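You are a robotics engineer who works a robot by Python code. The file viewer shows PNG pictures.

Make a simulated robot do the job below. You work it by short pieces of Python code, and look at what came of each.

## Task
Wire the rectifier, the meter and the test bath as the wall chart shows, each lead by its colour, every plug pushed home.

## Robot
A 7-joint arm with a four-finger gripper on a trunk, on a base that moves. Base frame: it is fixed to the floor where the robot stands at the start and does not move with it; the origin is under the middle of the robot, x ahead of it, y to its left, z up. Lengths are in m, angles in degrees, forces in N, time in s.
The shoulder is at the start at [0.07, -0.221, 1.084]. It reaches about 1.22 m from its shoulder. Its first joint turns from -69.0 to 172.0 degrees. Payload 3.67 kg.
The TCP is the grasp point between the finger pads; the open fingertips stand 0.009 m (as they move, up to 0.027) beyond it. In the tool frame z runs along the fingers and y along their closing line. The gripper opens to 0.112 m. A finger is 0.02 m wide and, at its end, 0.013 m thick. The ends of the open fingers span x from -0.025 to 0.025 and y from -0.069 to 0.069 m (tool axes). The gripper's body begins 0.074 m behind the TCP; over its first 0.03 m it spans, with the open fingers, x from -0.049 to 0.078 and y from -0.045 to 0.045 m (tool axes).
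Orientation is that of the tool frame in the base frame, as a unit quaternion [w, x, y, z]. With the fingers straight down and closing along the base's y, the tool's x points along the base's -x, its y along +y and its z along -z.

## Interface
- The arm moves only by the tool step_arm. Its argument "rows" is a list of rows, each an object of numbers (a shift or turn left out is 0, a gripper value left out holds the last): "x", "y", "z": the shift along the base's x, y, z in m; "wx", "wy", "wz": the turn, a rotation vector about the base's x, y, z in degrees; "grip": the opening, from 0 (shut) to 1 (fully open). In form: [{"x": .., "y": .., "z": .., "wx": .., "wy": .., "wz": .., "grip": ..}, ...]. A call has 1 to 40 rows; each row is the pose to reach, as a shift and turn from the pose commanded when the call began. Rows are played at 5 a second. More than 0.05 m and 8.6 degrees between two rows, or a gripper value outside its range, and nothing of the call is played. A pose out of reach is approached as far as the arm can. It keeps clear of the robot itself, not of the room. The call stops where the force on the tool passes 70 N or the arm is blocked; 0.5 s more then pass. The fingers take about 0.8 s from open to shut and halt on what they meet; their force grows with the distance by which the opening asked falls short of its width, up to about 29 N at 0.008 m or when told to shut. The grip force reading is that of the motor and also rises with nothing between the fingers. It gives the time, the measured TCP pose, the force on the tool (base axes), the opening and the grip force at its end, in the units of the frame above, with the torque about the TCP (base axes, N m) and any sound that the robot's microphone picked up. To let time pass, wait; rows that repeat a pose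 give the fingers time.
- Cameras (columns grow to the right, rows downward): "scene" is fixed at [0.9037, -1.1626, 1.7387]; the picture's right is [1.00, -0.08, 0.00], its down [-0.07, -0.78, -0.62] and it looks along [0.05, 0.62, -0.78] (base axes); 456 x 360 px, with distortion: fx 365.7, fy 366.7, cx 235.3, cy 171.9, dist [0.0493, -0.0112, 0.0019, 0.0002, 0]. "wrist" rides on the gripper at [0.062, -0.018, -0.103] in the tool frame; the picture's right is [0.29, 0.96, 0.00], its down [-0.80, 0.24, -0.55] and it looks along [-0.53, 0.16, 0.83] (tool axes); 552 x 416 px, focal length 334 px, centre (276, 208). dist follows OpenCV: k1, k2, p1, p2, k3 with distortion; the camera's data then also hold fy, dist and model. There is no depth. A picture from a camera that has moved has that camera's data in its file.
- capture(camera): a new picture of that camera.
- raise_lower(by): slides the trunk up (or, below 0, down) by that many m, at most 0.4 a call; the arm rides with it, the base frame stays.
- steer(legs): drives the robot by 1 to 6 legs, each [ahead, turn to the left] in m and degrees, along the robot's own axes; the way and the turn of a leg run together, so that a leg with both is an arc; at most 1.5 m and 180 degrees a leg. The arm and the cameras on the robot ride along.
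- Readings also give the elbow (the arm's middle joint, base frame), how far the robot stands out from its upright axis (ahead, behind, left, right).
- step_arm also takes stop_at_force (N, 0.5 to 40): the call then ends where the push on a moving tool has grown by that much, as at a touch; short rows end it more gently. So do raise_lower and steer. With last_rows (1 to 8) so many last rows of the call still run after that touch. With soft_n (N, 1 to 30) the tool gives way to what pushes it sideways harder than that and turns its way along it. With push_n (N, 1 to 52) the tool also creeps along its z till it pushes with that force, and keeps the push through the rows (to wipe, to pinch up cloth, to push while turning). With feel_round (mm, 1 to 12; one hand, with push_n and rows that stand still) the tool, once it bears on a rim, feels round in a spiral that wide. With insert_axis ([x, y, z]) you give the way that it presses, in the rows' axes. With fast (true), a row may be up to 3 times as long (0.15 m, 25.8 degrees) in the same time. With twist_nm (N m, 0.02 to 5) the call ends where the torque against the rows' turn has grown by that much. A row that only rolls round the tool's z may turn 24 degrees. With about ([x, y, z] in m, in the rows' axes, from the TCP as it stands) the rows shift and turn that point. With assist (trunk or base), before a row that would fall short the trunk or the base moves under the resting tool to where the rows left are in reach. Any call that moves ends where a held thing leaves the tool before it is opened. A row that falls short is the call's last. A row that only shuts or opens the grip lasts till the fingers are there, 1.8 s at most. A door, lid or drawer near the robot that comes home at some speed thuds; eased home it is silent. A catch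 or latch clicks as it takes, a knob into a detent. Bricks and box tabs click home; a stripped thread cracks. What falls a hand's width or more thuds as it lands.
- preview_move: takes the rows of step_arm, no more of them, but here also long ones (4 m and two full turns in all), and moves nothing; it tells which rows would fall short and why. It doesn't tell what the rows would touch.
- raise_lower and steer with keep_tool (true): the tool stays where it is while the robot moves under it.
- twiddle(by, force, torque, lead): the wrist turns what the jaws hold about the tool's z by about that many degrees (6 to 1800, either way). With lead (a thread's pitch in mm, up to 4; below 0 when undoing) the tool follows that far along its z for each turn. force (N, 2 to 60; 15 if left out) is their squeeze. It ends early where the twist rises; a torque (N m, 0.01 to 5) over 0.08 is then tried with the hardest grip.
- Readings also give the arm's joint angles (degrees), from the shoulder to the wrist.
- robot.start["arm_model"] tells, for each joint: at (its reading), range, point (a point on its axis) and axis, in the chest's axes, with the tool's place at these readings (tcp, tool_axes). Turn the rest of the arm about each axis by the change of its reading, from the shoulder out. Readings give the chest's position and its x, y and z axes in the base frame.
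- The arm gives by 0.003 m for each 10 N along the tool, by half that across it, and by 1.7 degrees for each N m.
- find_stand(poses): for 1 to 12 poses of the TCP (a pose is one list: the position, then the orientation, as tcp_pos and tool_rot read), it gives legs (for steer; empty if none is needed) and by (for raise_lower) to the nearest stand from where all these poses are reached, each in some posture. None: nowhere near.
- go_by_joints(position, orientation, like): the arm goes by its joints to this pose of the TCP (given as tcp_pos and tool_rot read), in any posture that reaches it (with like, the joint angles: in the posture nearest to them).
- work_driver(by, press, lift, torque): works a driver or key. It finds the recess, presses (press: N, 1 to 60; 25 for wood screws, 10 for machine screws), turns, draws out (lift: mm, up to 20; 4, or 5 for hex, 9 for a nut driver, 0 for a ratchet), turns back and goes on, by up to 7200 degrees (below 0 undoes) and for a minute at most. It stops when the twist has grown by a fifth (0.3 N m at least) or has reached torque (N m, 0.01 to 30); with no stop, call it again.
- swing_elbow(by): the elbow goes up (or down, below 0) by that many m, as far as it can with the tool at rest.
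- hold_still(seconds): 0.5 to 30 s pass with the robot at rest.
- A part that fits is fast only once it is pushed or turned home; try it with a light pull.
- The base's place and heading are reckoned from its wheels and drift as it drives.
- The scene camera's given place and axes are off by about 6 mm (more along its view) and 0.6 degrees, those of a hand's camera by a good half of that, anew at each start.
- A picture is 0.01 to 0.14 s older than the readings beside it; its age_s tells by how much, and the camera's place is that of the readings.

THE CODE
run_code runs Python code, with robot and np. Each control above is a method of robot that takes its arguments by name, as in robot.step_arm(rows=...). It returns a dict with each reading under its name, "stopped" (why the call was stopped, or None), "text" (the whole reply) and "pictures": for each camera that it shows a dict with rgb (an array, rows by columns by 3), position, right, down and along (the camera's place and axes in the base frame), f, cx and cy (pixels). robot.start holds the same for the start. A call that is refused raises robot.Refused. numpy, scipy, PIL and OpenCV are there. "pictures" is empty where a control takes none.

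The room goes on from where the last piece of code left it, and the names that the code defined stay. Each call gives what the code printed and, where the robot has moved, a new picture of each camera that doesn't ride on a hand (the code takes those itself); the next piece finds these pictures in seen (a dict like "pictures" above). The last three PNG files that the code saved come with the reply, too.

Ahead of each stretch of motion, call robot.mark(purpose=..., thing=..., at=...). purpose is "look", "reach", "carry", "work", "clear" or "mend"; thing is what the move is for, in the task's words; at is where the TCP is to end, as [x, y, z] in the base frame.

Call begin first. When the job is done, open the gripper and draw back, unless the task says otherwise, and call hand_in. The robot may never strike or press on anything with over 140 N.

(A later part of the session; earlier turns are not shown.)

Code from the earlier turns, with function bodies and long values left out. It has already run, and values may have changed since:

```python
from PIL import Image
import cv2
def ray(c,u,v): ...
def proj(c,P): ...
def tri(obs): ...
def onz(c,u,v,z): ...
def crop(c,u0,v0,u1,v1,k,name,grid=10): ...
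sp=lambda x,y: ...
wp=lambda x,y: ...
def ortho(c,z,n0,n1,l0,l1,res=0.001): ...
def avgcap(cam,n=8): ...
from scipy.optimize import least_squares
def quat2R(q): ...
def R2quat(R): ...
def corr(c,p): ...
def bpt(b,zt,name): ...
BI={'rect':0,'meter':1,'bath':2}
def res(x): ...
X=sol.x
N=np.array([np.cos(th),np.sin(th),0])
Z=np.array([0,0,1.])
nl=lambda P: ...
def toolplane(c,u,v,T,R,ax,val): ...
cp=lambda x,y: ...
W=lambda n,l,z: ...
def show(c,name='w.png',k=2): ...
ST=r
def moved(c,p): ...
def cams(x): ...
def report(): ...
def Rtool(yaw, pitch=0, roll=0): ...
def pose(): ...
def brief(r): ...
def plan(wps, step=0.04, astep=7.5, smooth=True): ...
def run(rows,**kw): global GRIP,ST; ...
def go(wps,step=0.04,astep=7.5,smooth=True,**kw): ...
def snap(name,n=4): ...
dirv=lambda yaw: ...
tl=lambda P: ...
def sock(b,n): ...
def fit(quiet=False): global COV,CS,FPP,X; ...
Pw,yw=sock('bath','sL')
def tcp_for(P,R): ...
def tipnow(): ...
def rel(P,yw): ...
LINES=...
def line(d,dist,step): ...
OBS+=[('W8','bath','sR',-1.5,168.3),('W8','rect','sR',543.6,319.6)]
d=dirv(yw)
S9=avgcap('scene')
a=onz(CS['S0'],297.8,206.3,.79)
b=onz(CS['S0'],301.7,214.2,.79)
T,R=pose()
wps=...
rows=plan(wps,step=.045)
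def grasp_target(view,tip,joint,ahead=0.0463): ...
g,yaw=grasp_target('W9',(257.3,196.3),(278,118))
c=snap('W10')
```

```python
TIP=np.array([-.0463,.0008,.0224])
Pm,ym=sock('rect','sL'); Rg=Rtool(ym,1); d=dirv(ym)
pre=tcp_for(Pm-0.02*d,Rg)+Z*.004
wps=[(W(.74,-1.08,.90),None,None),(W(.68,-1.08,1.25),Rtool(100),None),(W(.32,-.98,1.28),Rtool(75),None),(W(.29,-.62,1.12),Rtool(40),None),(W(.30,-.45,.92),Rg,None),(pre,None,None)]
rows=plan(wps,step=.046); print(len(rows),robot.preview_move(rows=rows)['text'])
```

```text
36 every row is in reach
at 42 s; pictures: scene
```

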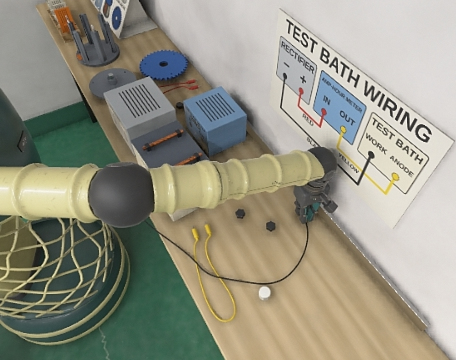

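```python
robot.mark(purpose='carry',thing='black plug to the rectifier minus socket',at=tcp_for(Pm+0.014*d,Rg).tolist())
go(wps,step=.046); print(rel(Pm,ym))
c=snap('W11'); show(c); crop(c,200,220,300,320,9,'a.png')
print(proj(CS['W11'],Pm),proj(CS['W11'],sock('rect','sR')[0]))
```

```text
{'stopped': None, 'time_s': 49.3, 'tcp_pos': [0.5, -0.2461, 0.8552], 'tool_rot': [0.006, -0.248, 0.969, 0.003], 'force': [-0.2, 0.5, -1.3], 'moment': [-0.02, 0.0, 0.03], 'gripper_width': 0.0125, 'finger_force': 28.8, 'joint angles': [147.1, -13.5, 57.0, 132.1, -51.0, -27.1, 76.5], 'elbow': [0.5287, -0.4906, 1.4949]} nl [ 0.3338 -0.4463  0.8552]
["joints allow a turn about the tool's z of: [0.0, -270.0]"]
[-0.0206 -0.0006  0.004 ]
[240.8067 272.8799] [ 36.3476 228.9753]
at 49 s; pictures: scene, w.png, a.png
```

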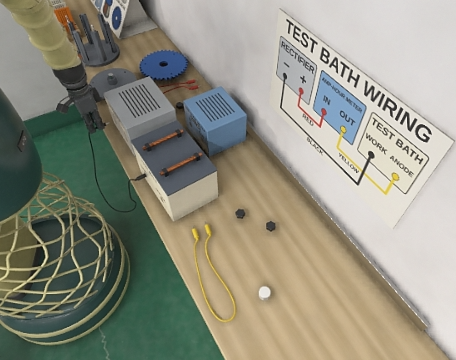

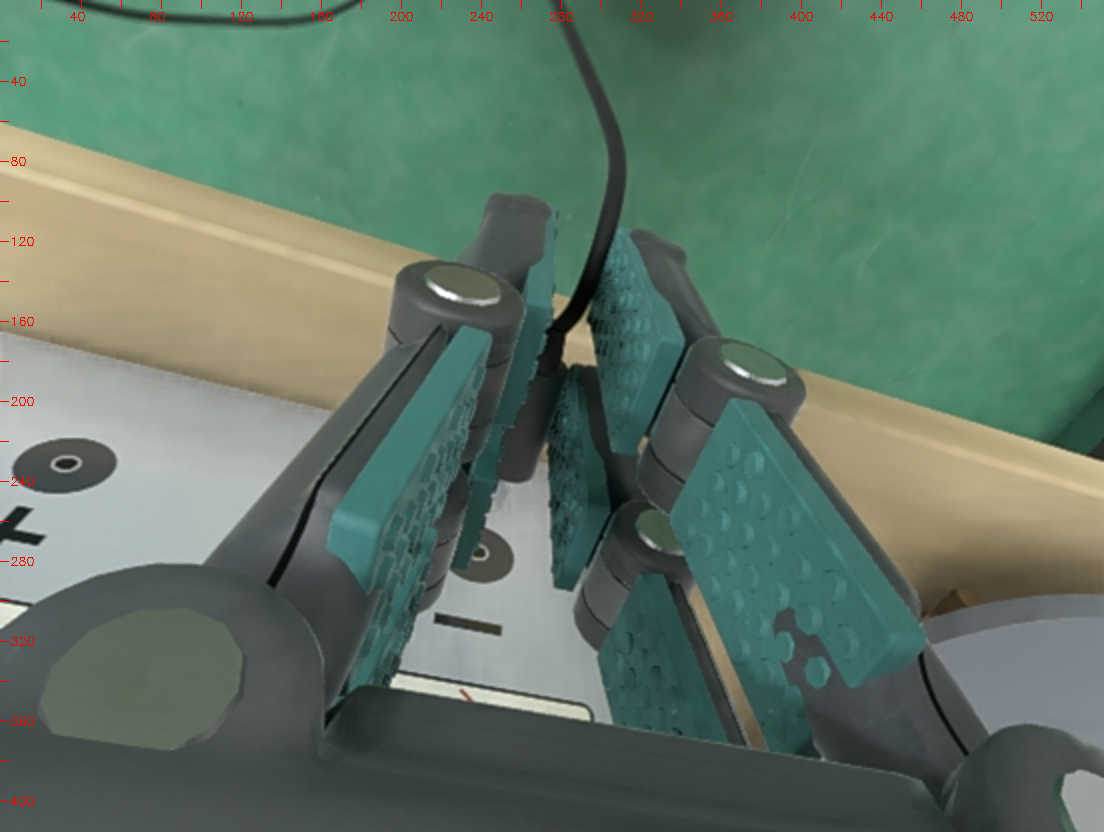

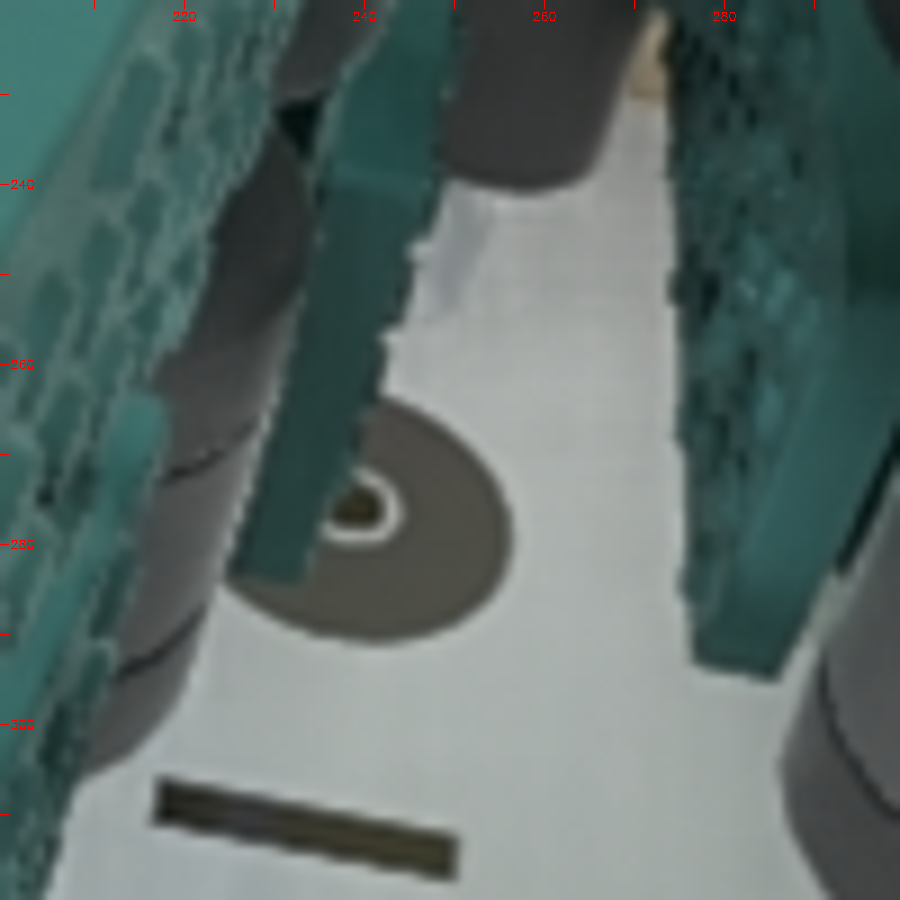

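```python
OBS+=[('W11','rect','sL',238.6,275.8),('W11','rect','sR',32.6,231.3)]
LINES+=[('W11','rect','bFL','bFR',1,165.5),('W11','rect','bFL','bFR',165,205),('W11','rect','bFL','bFR',271,231)]
fit()
Pm,ym=sock('rect','sL'); Rg=Rtool(ym,1); d=dirv(ym); print(nl(Pm),ym)
robot.mark(purpose='work',thing='black plug into the rectifier minus socket',at=tcp_for(Pm+0.014*d,Rg).tolist())
go([(tcp_for(Pm-0.007*d,Rg),Rg,None),(tcp_for(Pm+0.004*d,Rg),Rg,None)],step=.004,stop_at_force=6); print(rel(Pm,ym))
if rel(Pm,ym)[0]>0.002:
    run([dict(x=0.0)]*8,push_n=20,insert_axis=d.tolist(),soft_n=2); print(rel(Pm,ym))
c=snap('W12'); crop(c,200,200,300,300,9,'a.png')
```

```text
scene [-0.0009  0.0008 -0.0083] [-0.8037 -0.1043 -0.3365] wrist [0.0002 0.0016 0.0039] [0.3155 0.2488 0.1422] zt 0.7840+-0.0006 drift [ 0.0029 -0.0047] 0.11839624070201822 pads [0.0177 0.0255 0.0587 0.0094] rms 0.7278662671148539 max 4.402352699076198 126
[ 0.4018 -0.4433  0.8293] 28.153860325287354
{'stopped': None, 'time_s': 51.5, 'tcp_pos': [0.5208, -0.2337, 0.8517], 'tool_rot': [0.008, -0.242, 0.97, 0.0], 'force': [-2.3, -1.1, 0.5], 'moment': [-0.06, -0.02, -0.01], 'gripper_width': 0.0125, 'finger_force': 29.0, 'joint angles': [143.4, -12.5, 56.7, 129.3, -54.4, -30.5, 78.2], 'elbow': [0.553, -0.4935, 1.4744]} nl [ 0.3579 -0.4447  0.8517]
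["joints allow a turn about the tool's z of: [10.0, -270.0]"]
[0.0027 0.0001 0.0007]
{'stopped': None, 'time_s': 53.5, 'tcp_pos': [0.5303, -0.2295, 0.8507], 'tool_rot': [0.005, -0.241, 0.97, -0.002], 'force': [-14.2, -7.8, 2.5], 'moment': [-0.13, 0.26, -0.04], 'gripper_width': 0.0125, 'finger_force': 28.8, 'joint angles': [142.3, -12.1, 56.5, 127.8, -53.6, -32.0, 76.4], 'elbow': [0.5684, -0.4996, 1.47]} nl [ 0.3683 -0.4452  0.8507]
['mean force: [-7.81, -4.48, 1.26]', "joints allow a turn about the tool's z of: [10.0, -260.0]", 'heard: snap']
[ 0.013  -0.0008 -0.0006]
at 54 s; pictures: scene, a.png
```

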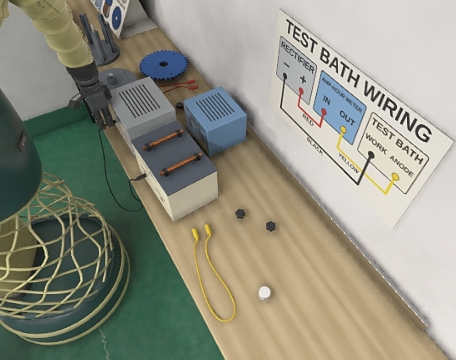

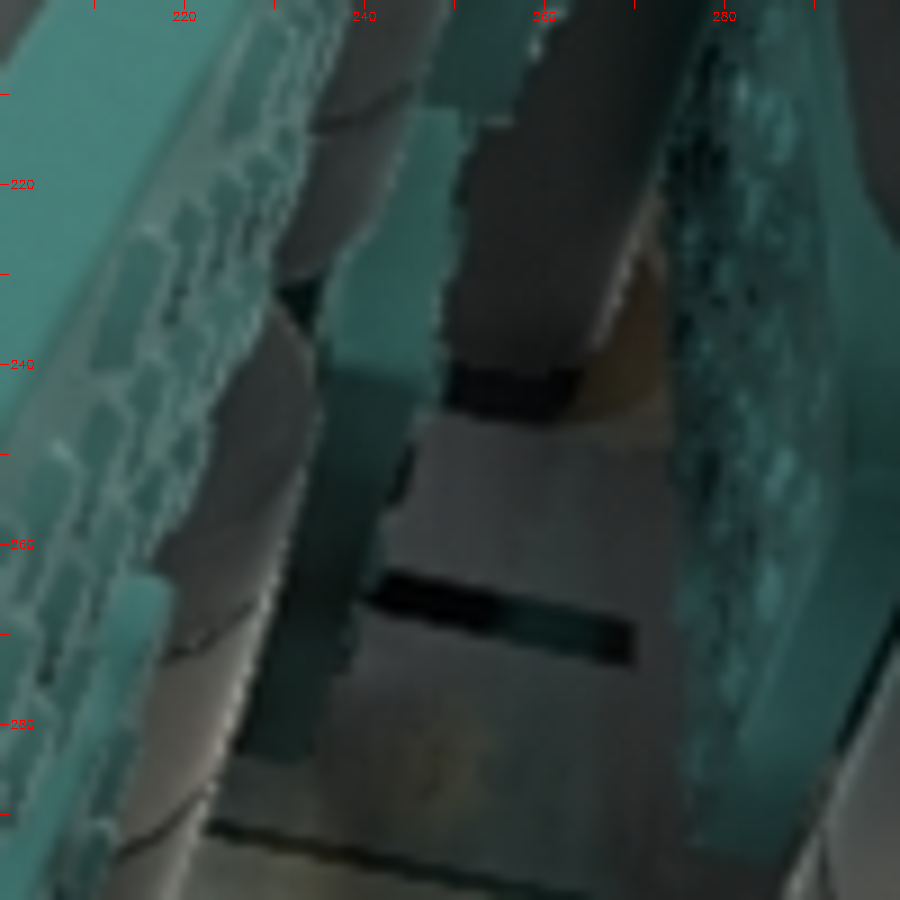

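```python
def pulltest(P,yw,k=2700.):
    d=dirv(yw); F=-np.dot(ST['force'],d)
    rows=line(-d,(F+3)/k,0.002); rows+=rows[-1:]*2
    run(rows); print(rel(P,yw),'pull',np.dot(ST['force'],d))
pulltest(Pm,ym)
```

```text
{'stopped': None, 'time_s': 54.9, 'tcp_pos': [0.53, -0.2294, 0.8504], 'tool_rot': [0.009, -0.24, 0.971, -0.001], 'force': [1.7, 0.0, -0.5], 'moment': [-0.02, -0.02, -0.07], 'gripper_width': 0.0125, 'finger_force': 28.9, 'joint angles': [142.9, -12.5, 56.4, 128.1, -53.7, -31.3, 77.1], 'elbow': [0.5587, -0.4971, 1.4733]} nl [ 0.3681 -0.445   0.8504]
['mean force: [2.2, -0.19, 0.03]', "joints allow a turn about the tool's z of: [10.0, -260.0]"]
[ 0.0129 -0.0007 -0.0005] pull 1.4988623007293609
at 55 s; pictures: scene
```

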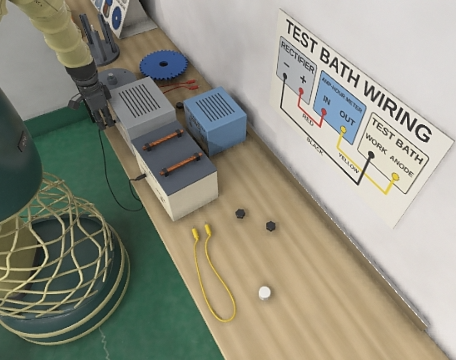

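```python
def release(yw,g=0.3):
    d=dirv(yw); run([dict(x=float(d[0]*.0008),y=float(d[1]*.0008),grip=g)]*2)
T,R=pose()
robot.mark(purpose='clear',thing='black plug in the rectifier minus socket',at=(T-0.02*d+Z*.12).tolist())
release(ym)
robot.mark(purpose='reach',thing='meter, to make room before its sockets',at=W(.587,-.635,.877).tolist())
wps=[(T-0.015*d+Z*.03,None,None),(W(.36,-.47,1.03),None,None),(W(.585,-.635,1.03),Rtool(27.7,4),None)]
rows=plan(wps,step=.045); print(len(rows),robot.preview_move(rows=rows)['text'])
go(wps,step=.045)
c=snap('W13'); show(c)
def overlay(c,name='o.png',k=2):
    a=np.array(Image.fromarray(c['rgb']).resize((c['rgb'].shape[1]*k,c['rgb'].shape[0]*k),Image.BICUBIC))
    for b,i in BI.items():
        bb=X[13+8*i:21+8*i]; t='l' if b=='bath' else 't'
        E=[(t+'FL',t+'FR'),(t+'FR',t+'BR'),(t+'BR',t+'BL'),(t+'BL',t+'FL'),('bFL','bFR')]
        for e in E:
            for s in np.linspace(0,1,40):
                P=bpt(bb,X[12],e[0])*s+(1-s)*bpt(bb,X[12],e[1])
                if (P-c['position'])@c['along']>0.02:
                    u,v=(proj(c,P)+.5)*k; cv2.circle(a,(int(u),int(v)),1,(255,0,0),-1)
        for n in ('sL','sR'):
            P=bpt(bb,X[12],n)
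            if (P-c['position'])@c['along']>0.02:
                u,v=(proj(c,P)+.5)*k; cv2.circle(a,(int(u),int(v)),3,(255,0,255),1)
    Image.fromarray(a).save(name)
overlay(CS['W13'])
```

```text
{'stopped': None, 'time_s': 56.3, 'tcp_pos': [0.5294, -0.2307, 0.8516], 'tool_rot': [0.009, -0.24, 0.971, -0.001], 'force': [0.2, -0.3, 0.6], 'moment': [-0.02, 0.03, 0.0], 'gripper_width': 0.0332, 'finger_force': 0.0, 'joint angles': [143.0, -12.5, 56.4, 128.3, -53.8, -31.1, 77.2], 'elbow': [0.5578, -0.4962, 1.4734]} nl [ 0.367  -0.4459  0.8516]
["joints allow a turn about the tool's z of: [10.0, -260.0]"]
13 every row is in reach
{'stopped': None, 'time_s': 59.4, 'tcp_pos': [0.8082, -0.2995, 1.0291], 'tool_rot': [0.03, -0.243, 0.97, 0.008], 'force': [0.2, -0.2, 0.1], 'moment': [0.0, -0.03, -0.01], 'gripper_width': 0.0332, 'finger_force': 0.0, 'joint angles': [135.7, 11.9, 55.9, 104.8, -50.1, -61.3, 43.9], 'elbow': [0.6268, -0.7152, 1.4408]} nl [ 0.5841 -0.6338  1.0291]
["joints allow a turn about the tool's z of: [170.0, -230.0]"]
at 59 s; pictures: scene, w.png, o.png
```

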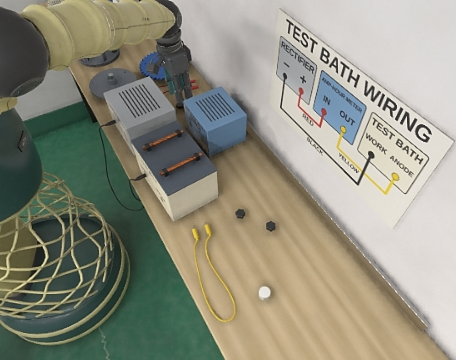

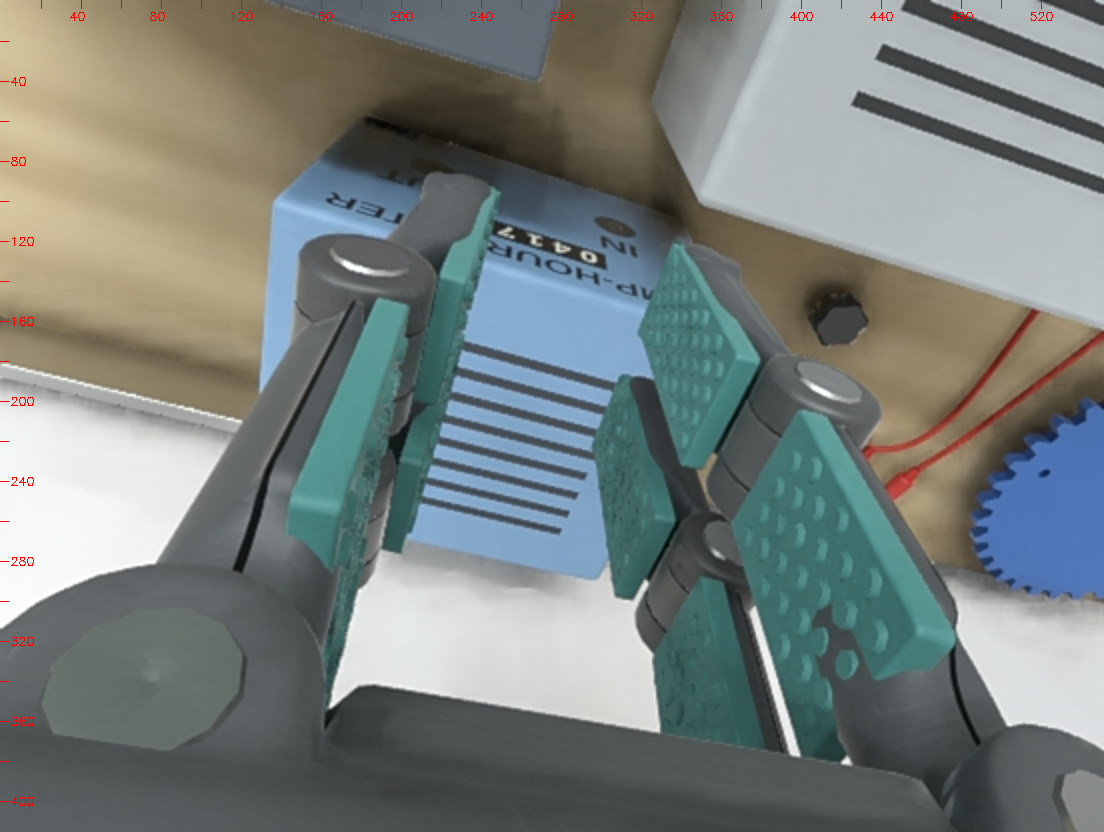

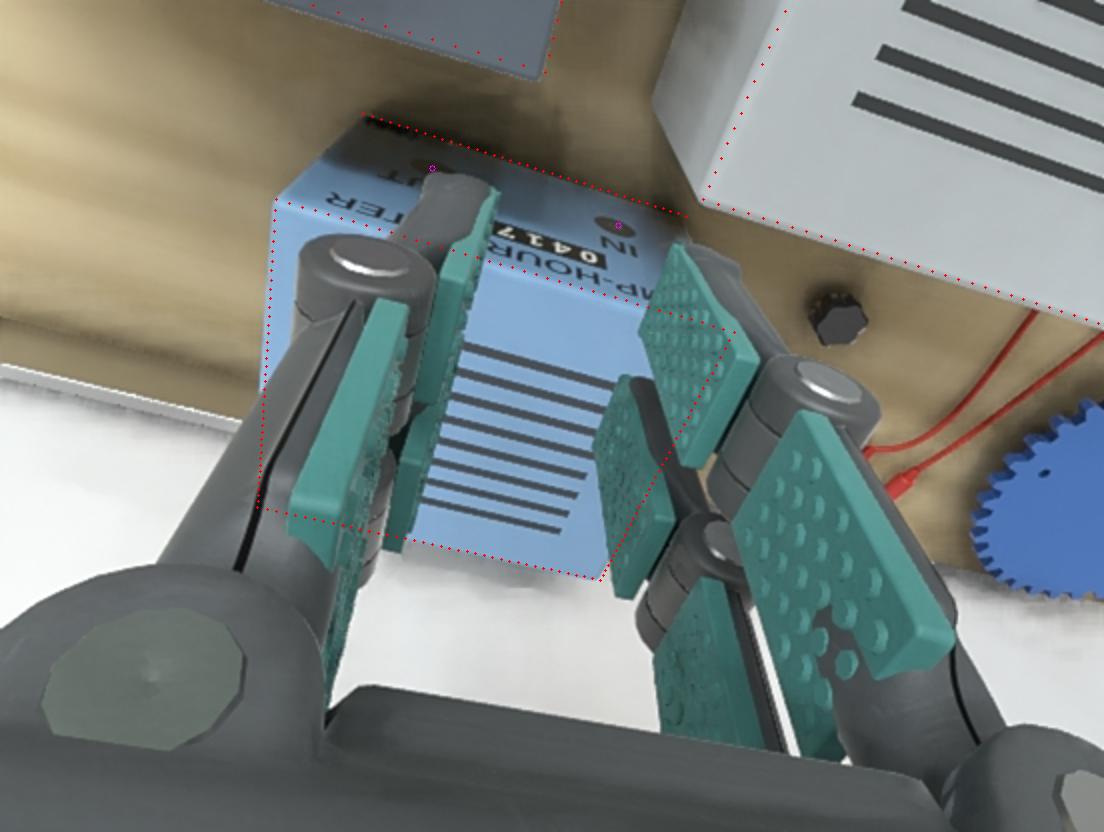

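```python
OBS+=[('W13','bath','lBL',270,40.5),('W13','rect','tBR',349,101.8),('W13','rect','bBR',325,51),('W13','meter','tFR',136,99),('W13','meter','bFR',183.5,57.3),('W13','meter','tBL',298.5,289.5),('W13','meter','sL',307.3,112.8)]
LINES+=[('W13','bath','lBL','lBR',131,0.5),('W13','bath','lBL','lBR',260,37.8),('W13','bath','lBL','lFL',279,1),('W13','rect','tBL','tBR',550,164.3),('W13','rect','tBL','tBR',360,105.3),('W13','meter','bFL','bFR',230,71.8),('W13','meter','bFL','bFR',320,101)]
fit(); report()
c=CS['W13']
print('upstand foot',nl(onz(c,1,159,.784)),nl(onz(c,125,188,.784)))
for z in (.82,.83,.84,.85): print('upstand top',nl(onz(c,1,182.5,z)),nl(onz(c,1,190,z)))
print('wall foot',nl(onz(c,478,284,.784)))
print('knob3',tri([(c,420.5,161),(CS['S0'],179.2,104.2)]), nl(onz(c,420.5,161,.804)))
print('red',[nl(onz(c,u/2,v/2,.786)) for u,v in [(1035,310),(1000,360),(955,415),(910,445),(872,450),(1103,333),(1010,405),(918,472)]])
print('gear',nl(onz(c,487,262,.79)),nl(onz(c,515,218,.79)))
```

```text
scene [-0.0003  0.0009 -0.0087] [-0.8093 -0.1233 -0.2951] wrist [0.0004 0.0015 0.0036] [0.3024 0.1912 0.18  ] zt 0.7842+-0.0006 drift [ 0.0031 -0.0045] 0.10716490398485999 pads [0.0177 0.0256 0.0589 0.0094] rms 0.7211339691685485 max 4.2176689120907715 139
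rect [ 0.5833 -0.257   0.4899  0.1984  0.1693  0.1375  0.0504  0.0453] 28.069385281170668
    ('tFL', [0.4012, -0.3946, 0.9217]) ('tFR', [0.4049, -0.593, 0.9217]) ('tBL', [0.5705, -0.3915, 0.9217]) ('tBR', [0.5742, -0.5898, 0.9217]) ('sL', [0.4021, -0.4434, 0.8295]) ('sR', [0.404, -0.5442, 0.8295])
meter [ 0.8411 -0.2856  0.4785  0.1672  0.1493  0.1222  0.0425  0.046 ] 27.41401903322127
    ('tFL', [0.6191, -0.5527, 0.9063]) ('tFR', [0.6203, -0.7199, 0.9063]) ('tBL', [0.7685, -0.5516, 0.9063]) ('tBR', [0.7697, -0.7188, 0.9063]) ('sL', [0.6194, -0.5938, 0.8302]) ('sR', [0.62, -0.6788, 0.8302])
bath [ 0.7081 -0.5071  0.5246  0.2327  0.1588  0.1446  0.0554  0.0448] 30.054923684545926
    ('tFL', [0.3945, -0.6571, 0.9288]) ('tFR', [0.4069, -0.8895, 0.9288]) ('tBL', [0.5531, -0.6487, 0.9288]) ('tBR', [0.5655, -0.8811, 0.9288]) ('sL', [0.3978, -0.718, 0.829]) ('sR', [0.4037, -0.8286, 0.829])
y1 [ 0.8298 -0.6518  0.7902] [ 0.4435 -0.9575  0.7902]
y2 [ 0.8671 -0.6407  0.7902] [ 0.4817 -0.9645  0.7902]
k1 [ 1.1067 -0.6053  0.7903] [ 0.7112 -1.0417  0.7903]
k2 [ 1.1472 -0.6031  0.7902] [ 0.7484 -1.0582  0.7902]
knob2 [ 1.0505 -0.6515  0.8051] [ 0.6403 -1.0574  0.8051]
white [ 1.0239 -0.8718  0.7994] [ 0.5165 -1.2417  0.7994]
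knob1 [ 0.9659 -0.6035  0.8018] [ 0.5866 -0.9762  0.8018]
k1tip [ 1.1057 -0.5785  0.7901] [ 0.7225 -1.0175  0.7901]
upstand foot [ 0.7969 -0.9048  0.784 ] [ 0.7935 -0.7646  0.784 ]
upstand top [ 0.7999 -0.8832  0.82  ] [ 0.8108 -0.8849  0.82  ]
upstand top [ 0.7908 -0.8757  0.83  ] [ 0.8013 -0.8773  0.83  ]
upstand top [ 0.7816 -0.8681  0.84  ] [ 0.7918 -0.8697  0.84  ]
upstand top [ 0.7725 -0.8606  0.85  ] [ 0.7824 -0.8621  0.85  ]
wall foot [ 0.8064 -0.2413  0.784 ]
knob3 (array([ 0.7768, -0.1123,  0.804 ]), [0.0003, 0.0003]) [ 0.6409 -0.4528  0.804 ]
red [array([ 0.6073, -0.3424,  0.786 ]), array([ 0.6408, -0.3384,  0.786 ]), array([ 0.6833, -0.3374,  0.786 ]), array([ 0.7129, -0.3494,  0.786 ]), array([ 0.7242, -0.3704,  0.786 ]), array([ 0.6074, -0.295 ,  0.786 ]), array([ 0.6662, -0.3102,  0.786 ]), array([ 0.7312, -0.3301,  0.786 ])]
gear [ 0.7581 -0.2666  0.79  ] [ 0.6806 -0.2854  0.79  ]
at 59 s; pictures: none, as the robot has not moved
```

```python
Rg=Rtool(27.4,4); d=dirv(27.4)
go([(W(.589,-.633,.962),Rg,0.0)],step=.03)
go([(W(.589,-.633,.878),Rg,None)],step=.02,stop_at_force=5)
c=snap('W14'); show(c)
if not ST['stopped']:
    robot.mark(purpose='work',thing='meter, pushed back to make room before its sockets',at=W(.614,-.633,.878).tolist())
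    run(line(d,0.027,0.0015),stop_at_force=30)
    c=snap('W15'); overlay(CS['W15'])
```

```text
{'stopped': None, 'time_s': 60.8, 'tcp_pos': [0.8129, -0.2963, 0.9643], 'tool_rot': [0.037, -0.237, 0.971, 0.007], 'force': [0.4, -0.3, 0.8], 'moment': [0.0, 0.0, 0.02], 'gripper_width': 0.0001, 'finger_force': 23.6, 'joint angles': [132.7, 9.7, 52.6, 106.5, -54.3, -55.1, 47.4], 'elbow': [0.6451, -0.6968, 1.4217]} nl [ 0.5898 -0.6331  0.9643]
["joints allow a turn about the tool's z of: [160.0, -230.0]"]
{'stopped': None, 'time_s': 64.7, 'tcp_pos': [0.8134, -0.2982, 0.8765], 'tool_rot': [0.033, -0.236, 0.971, 0.008], 'force': [0.0, 0.1, 0.1], 'moment': [-0.01, -0.02, 0.0], 'gripper_width': 0.0001, 'finger_force': 23.5, 'joint angles': [128.0, 6.8, 48.2, 107.3, -59.0, -48.2, 50.4], 'elbow': [0.6741, -0.668, 1.3863]} nl [ 0.5894 -0.635   0.8765]
["joints allow a turn about the tool's z of: [150.0, -230.0]"]
{'stopped': None, 'time_s': 68.8, 'tcp_pos': [0.8352, -0.285, 0.8767], 'tool_rot': [0.03, -0.235, 0.971, 0.007], 'force': [-7.1, -3.5, -0.1], 'moment': [-0.05, 0.15, -0.04], 'gripper_width': 0.0001, 'finger_force': 21.7, 'joint angles': [126.6, 5.8, 48.5, 103.5, -57.4, -49.9, 47.9], 'elbow': [0.6804, -0.6588, 1.3753]} nl [ 0.6148 -0.6331  0.8767]
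["joints allow a turn about the tool's z of: [150.0, -230.0]"]
at 69 s; pictures: scene, w.png, o.png
```

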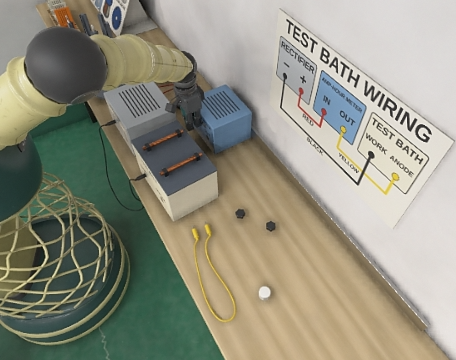

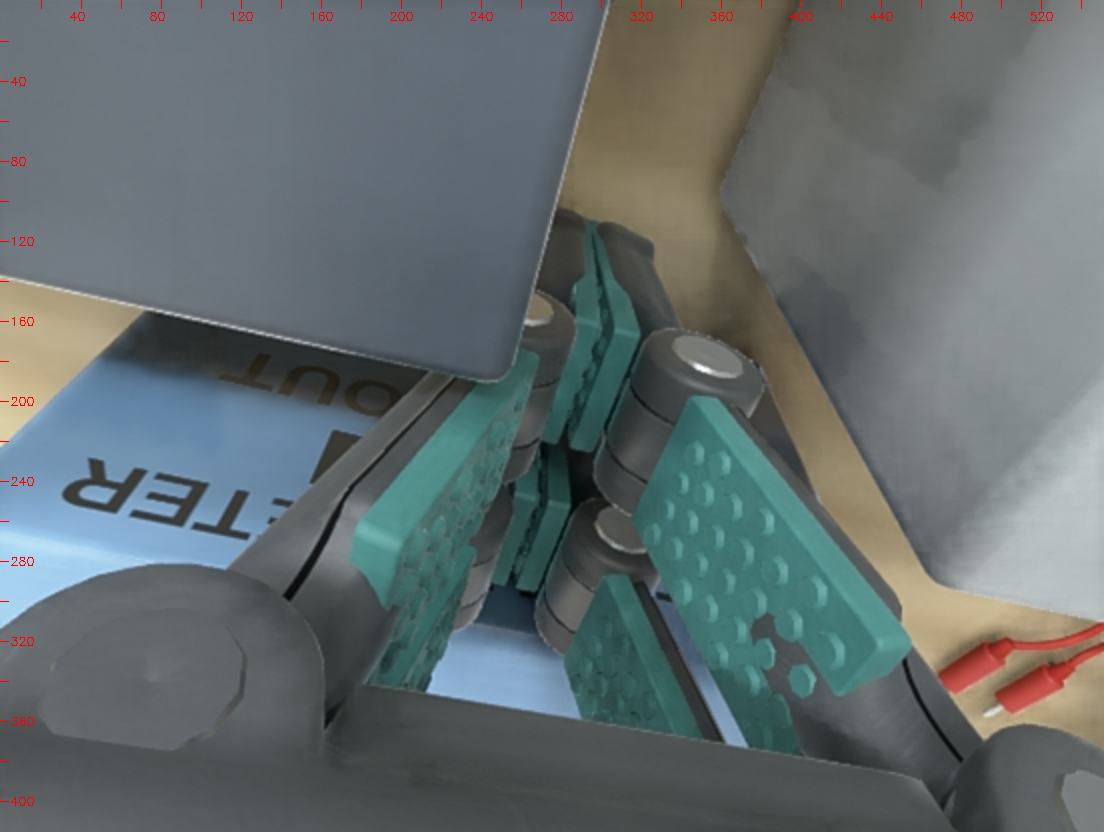

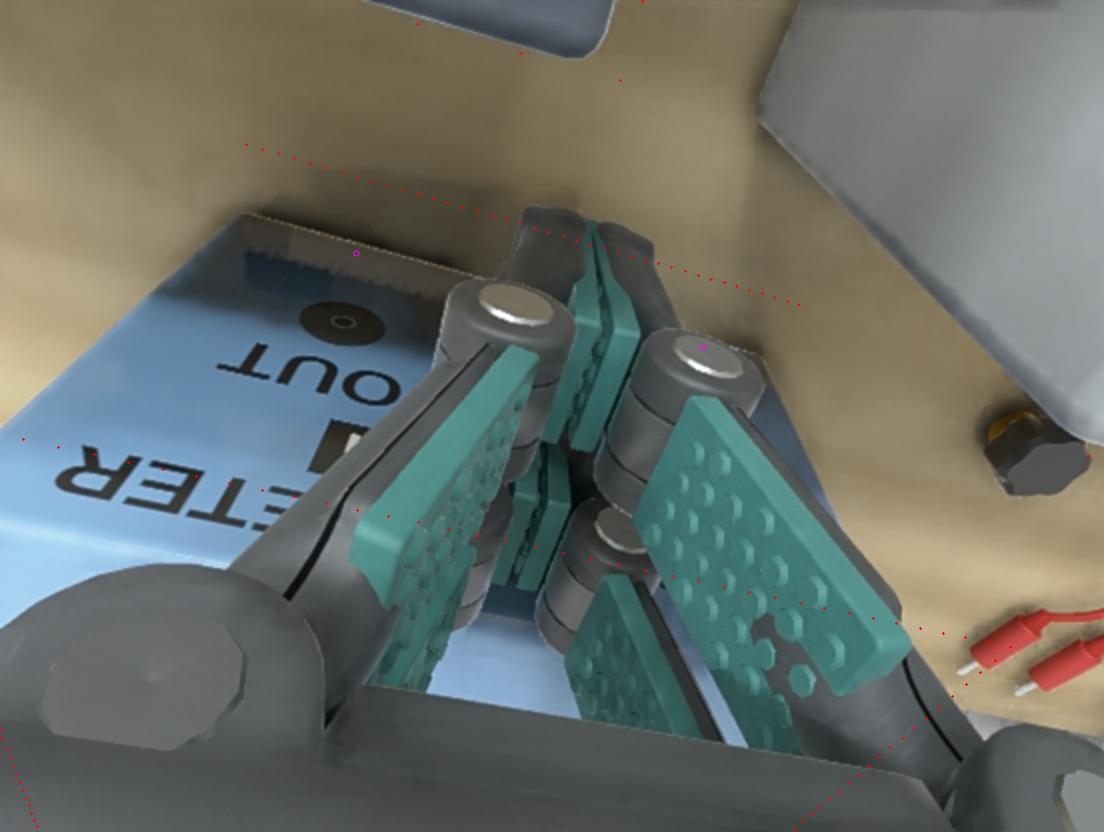

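```python
BX={b:X[13+8*i:21+8*i].copy() for b,i in BI.items()}; BX0={b:v.copy() for b,v in BX.items()}; ZT=X[12]
def refit(b,obs,lines=(),prior=(.02,.02,.1)):
    b0=BX[b].copy()
    def res(p):
        bb=b0.copy(); bb[:3]+=p
        r=[(proj(CS[c],bpt(bb,ZT,n))-[u,v])/(.4 if n[0]=='s' else 2) for c,n,u,v in obs]; e=[]
        for c,n1,n2,u,v in lines:
            o,dd=ray(CS[c],u,v); nn=np.cross(bpt(bb,ZT,n1)-o,bpt(bb,ZT,n2)-o); e.append(dd@nn/np.linalg.norm(nn)*334/.7)
        return np.r_[np.ravel(r),e,p/prior]
    s=least_squares(res,np.zeros(3)); BX[b][:3]=b0[:3]+s.x; X[13+8*BI[b]:16+8*BI[b]]=BX[b][:3]
    ctr=lambda bb:(bpt(bb,ZT,'bFL')+bpt(bb,ZT,'bBR'))/2
    print(b,'moved',nl(ctr(BX[b])-ctr(BX0[b])),'yaw',np.degrees(BX[b][2]),'res',s.fun.round(1))
    print('   ',*[(n,nl(bpt(BX[b],ZT,n)).round(4).tolist()) for n in ['tFL','tFR','tBL','tBR','sL','sR']])
refit('meter',[('W15','bFR',122,106.3),('W15','sR',171.5,160.8),('W15','bFL',380,176)],[('W15','bFL','bFR',238,137.5),('W15','bFL','bFR',130,108.3)])
Rg=Rtool(28,-4); d=dirv(28)
robot.mark(purpose='reach',thing='rectifier, to make room before the meter IN socket',at=W(.604,-.491,.858).tolist())
wps=[(W(.609,-.625,.877),Rtool(27.6,2),None),(W(.607,-.56,.868),Rtool(28,0),None),(W(.605,-.491,.858),Rg,None)]
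go(wps,step=.018)
robot.mark(purpose='work',thing='rectifier, drawn forward to make room',at=W(.583,-.491,.858).tolist())
run(line(-d,0.026,0.002),stop_at_force=36)
c=snap('W16'); overlay(CS['W16'])
```

```text
meter moved [ 0.019  -0.0007  0.    ] yaw 27.456550798994435 res [-0.8 -1.  -0.5  1.5  2.   0.2 -1.2 -1.6  0.9  0.4  0. ]
    ('tFL', [0.638, -0.5534, 0.9063]) ('tFR', [0.6394, -0.7206, 0.9063]) ('tBL', [0.7874, -0.5522, 0.9063]) ('tBR', [0.7887, -0.7194, 0.9063]) ('sL', [0.6384, -0.5945, 0.8302]) ('sR', [0.639, -0.6795, 0.8302])
{'stopped': None, 'time_s': 71.4, 'tcp_pos': [0.7633, -0.1636, 0.8567], 'tool_rot': [-0.03, -0.24, 0.97, -0.006], 'force': [-0.3, -0.3, 0.4], 'moment': [-0.01, -0.03, 0.06], 'gripper_width': 0.0001, 'finger_force': 23.7, 'joint angles': [122.4, -5.9, 54.8, 96.3, -50.8, -56.1, 51.9], 'elbow': [0.6869, -0.5499, 1.3442]} nl [ 0.6058 -0.4923  0.8567]
["joints allow a turn about the tool's z of: [90.0, -230.0]"]
{'stopped': None, 'time_s': 74.4, 'tcp_pos': [0.7443, -0.1729, 0.8583], 'tool_rot': [-0.025, -0.239, 0.971, -0.003], 'force': [10.9, 6.5, 2.5], 'moment': [0.1, -0.24, 0.04], 'gripper_width': 0.0001, 'finger_force': 21.7, 'joint angles': [124.5, -5.4, 54.5, 100.2, -51.2, -53.5, 54.0], 'elbow': [0.6805, -0.5571, 1.3612]} nl [ 0.5847 -0.492   0.8583]
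["joints allow a turn about the tool's z of: [90.0, -240.0]"]
at 74 s; pictures: scene, o.png
```

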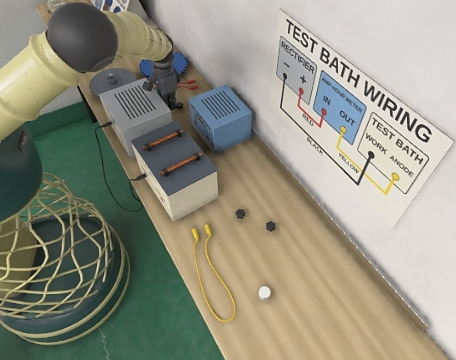

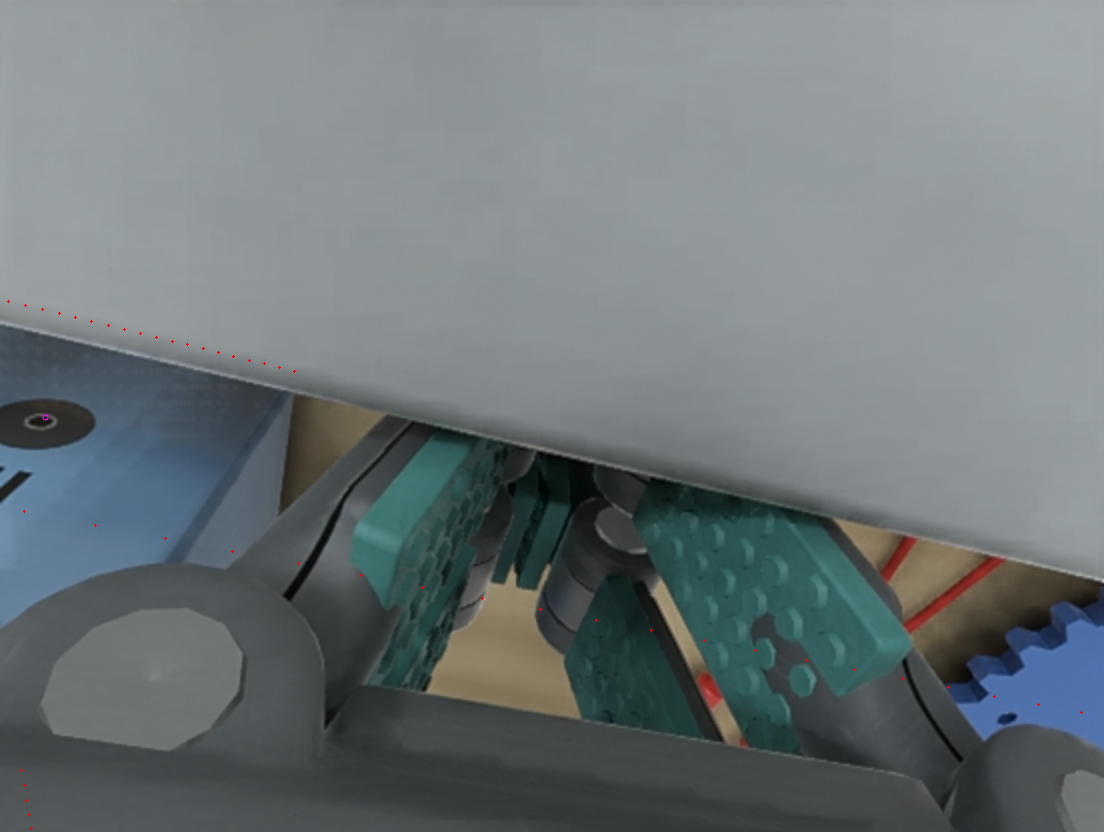

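```python
refit('meter',[('W15','bFR',122,106.3),('W15','sR',171.5,160.8),('W15','bFL',380,176),('W16','sL',20.2,210.7)],[('W15','bFL','bFR',238,137.5),('W15','bFL','bFR',130,108.3)])
refit('rect',[],[('W16','tBL','tBR',1,161.5),('W16','tBL','tBR',550,289.5)],prior=(.02,.02,.1))
a=onz(CS['W15'],479,336.5,.79); b=onz(CS['W15'],522.5,308,.79); yaw=np.degrees(np.arctan2(*(a-b)[[1,0]])); print(nl(a),nl(b),yaw)
g=a-0.043*dirv(yaw); g[2]=0.868; print(nl(g))
T,R=pose()
wps=[(W(.625,-.48,.875),None,None),(g+Z*.015-.02*N,Rtool(yaw),0.3),(g,None,None)]
rows=plan(wps,step=.03); print(len(rows),robot.preview_move(rows=rows)['text'])
robot.mark(purpose='reach',thing='first plug of the red lead',at=[float(g[0]),float(g[1]),0.8115])
go(wps,step=.03)
c=snap('W17'); show(c); crop(c,220,90,330,220,8,'a.png')
```

```text
meter moved [ 0.0196 -0.0021  0.    ] yaw 26.724575879312862 res [-1.3 -1.4 -3.2  1.4  1.   1.2  2.8 -0.8 -0.2 -2.2  0.  -0.  -0.1]
    ('tFL', [0.6398, -0.5539, 0.9063]) ('tFR', [0.639, -0.7211, 0.9063]) ('tBL', [0.7891, -0.5547, 0.9063]) ('tBR', [0.7883, -0.7218, 0.9063]) ('sL', [0.6396, -0.595, 0.8302]) ('sR', [0.6392, -0.6801, 0.8302])
rect moved [-0.0159 -0.0004  0.    ] yaw 27.942969729793493 res [ 0.   0.  -0.7 -0.4 -0. ]
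    ('tFL', [0.3855, -0.3949, 0.9217]) ('tFR', [0.3888, -0.5932, 0.9217]) ('tBL', [0.5548, -0.3921, 0.9217]) ('tBR', [0.5581, -0.5904, 0.9217]) ('sL', [0.3863, -0.4437, 0.8295]) ('sR', [0.388, -0.5444, 0.8295])
[ 0.7674 -0.3874  0.79  ] [ 0.7193 -0.3793  0.79  ] 17.34026078414319
[ 0.725  -0.3802  0.868 ]
9 every row is in reach
{'stopped': None, 'time_s': 76.7, 'tcp_pos': [0.8111, -0.0126, 0.8676], 'tool_rot': [-0.007, -0.155, 0.988, -0.001], 'force': [-0.3, -0.4, -0.1], 'moment': [0.02, -0.03, 0.02], 'gripper_width': 0.0339, 'finger_force': 0.1, 'joint angles': [117.6, -20.2, 56.0, 71.5, -45.8, -63.2, 56.3], 'elbow': [0.6705, -0.428, 1.2869]} nl [ 0.717  -0.3795  0.8676]
["joints allow a turn about the tool's z of: [0.0, -240.0]"]
at 77 s; pictures: scene, w.png, a.png
```

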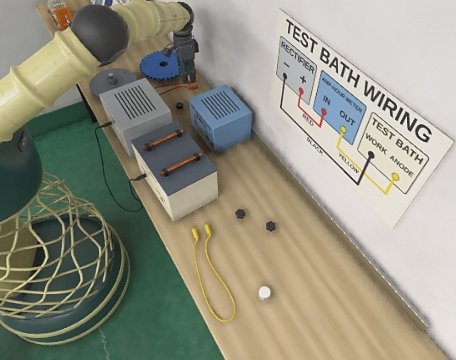

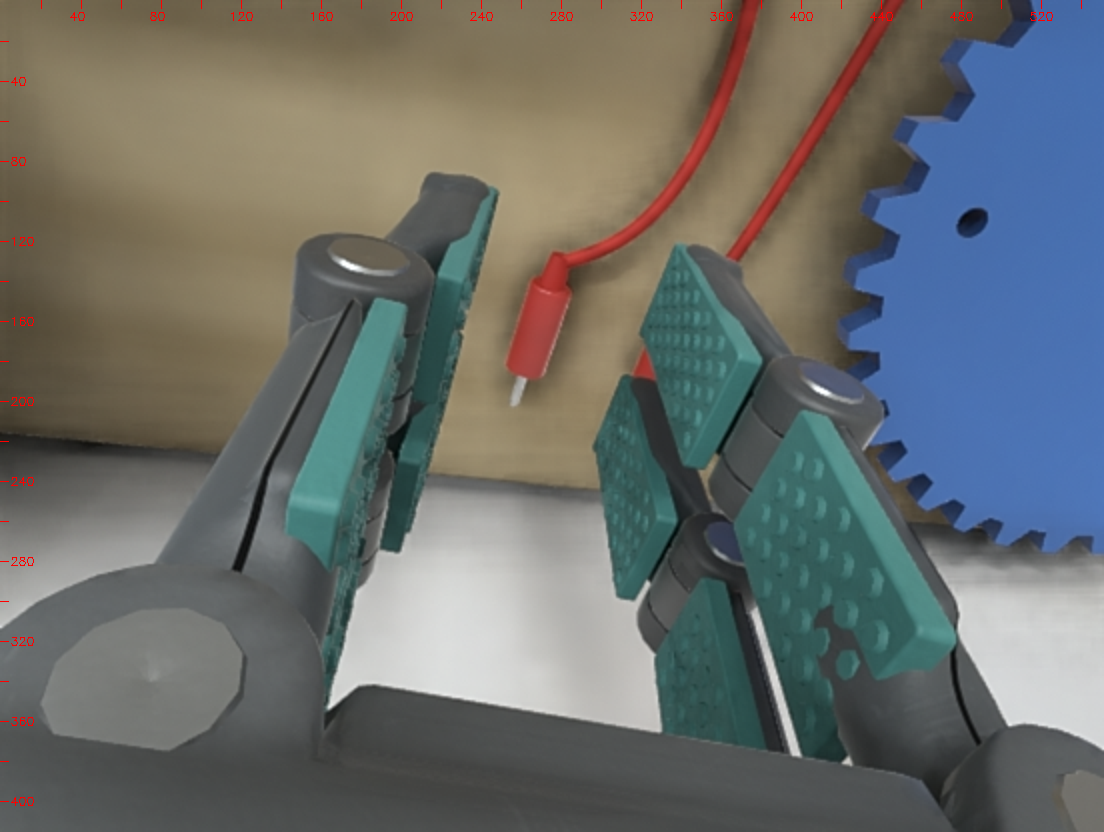

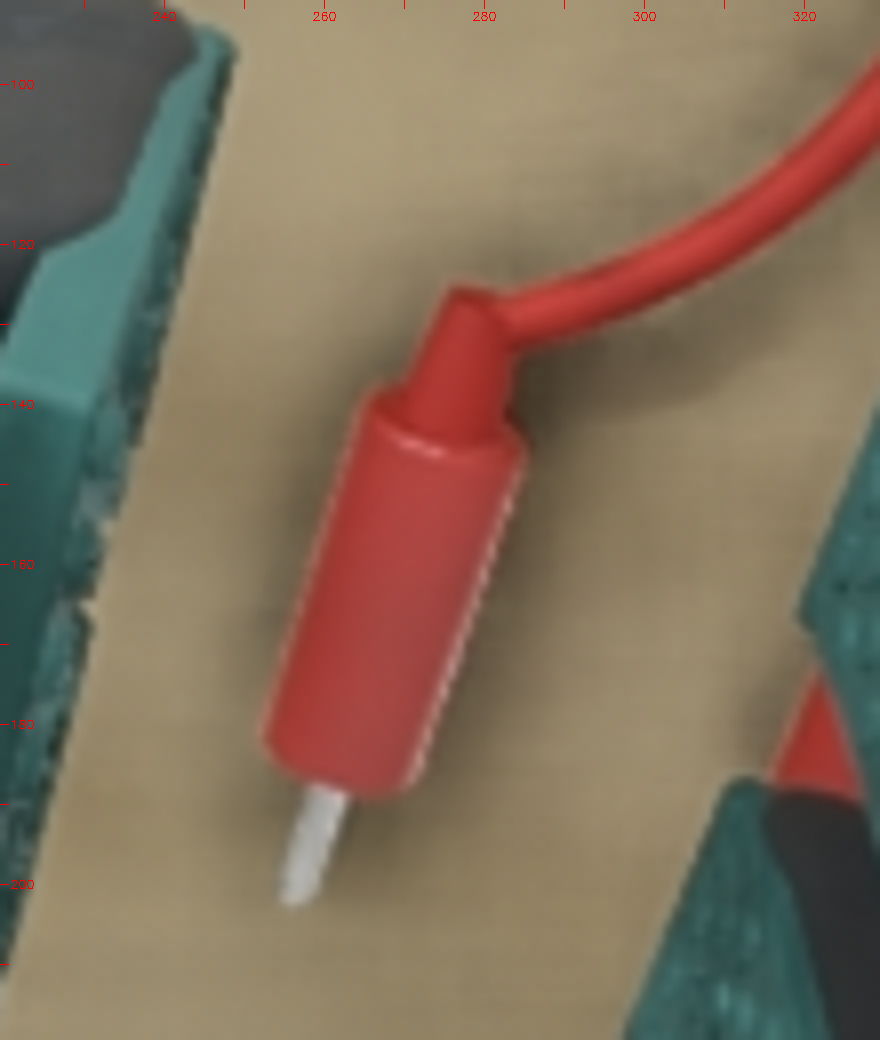

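```python
g,yaw=grasp_target('W17',(256.2,202.3),(279.5,128.5),ahead=0.044); g[2]=0.812
print('wall',nl(onz(CS['W17'],250,241,.784)))
go([(g+Z*.014,Rtool(yaw),None),(g,None,None)],step=.012,stop_at_force=5)
run([dict(grip=0.0)])
c=snap('W18'); show(c); crop(c,200,200,300,300,9,'a.png')
```

```text
len 0.05013552277263944 yaw 17.681211669170864 g [ 0.8198 -0.0077  0.8115] [ 0.7269 -0.379   0.8115]
wall [ 0.8066 -0.386   0.784 ]
{'stopped': None, 'time_s': 79.5, 'tcp_pos': [0.8234, -0.0084, 0.8114], 'tool_rot': [0.001, -0.15, 0.989, -0.004], 'force': [-0.9, -0.3, 0.0], 'moment': [0.02, -0.02, 0.0], 'gripper_width': 0.0339, 'finger_force': 0.0, 'joint angles': [109.5, -19.8, 58.2, 69.1, -56.0, -64.1, 60.2], 'elbow': [0.6955, -0.4269, 1.2263]} nl [ 0.7298 -0.3813  0.8114]
["joints allow a turn about the tool's z of: [30.0, -230.0]"]
{'stopped': None, 'time_s': 80.1, 'tcp_pos': [0.8233, -0.0081, 0.8116], 'tool_rot': [0.001, -0.15, 0.989, -0.004], 'force': [-0.7, 0.2, 1.1], 'moment': [0.06, -0.01, 0.01], 'gripper_width': 0.0122, 'finger_force': 28.9, 'joint angles': [109.6, -19.8, 58.2, 69.1, -56.0, -64.0, 60.2], 'elbow': [0.6955, -0.4269, 1.2263]} nl [ 0.7299 -0.381   0.8116]
['mean force: [0.28, 0.34, 0.73]', "joints allow a turn about the tool's z of: [30.0, -230.0]"]
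at 80 s; pictures: scene, w.png, a.png
```

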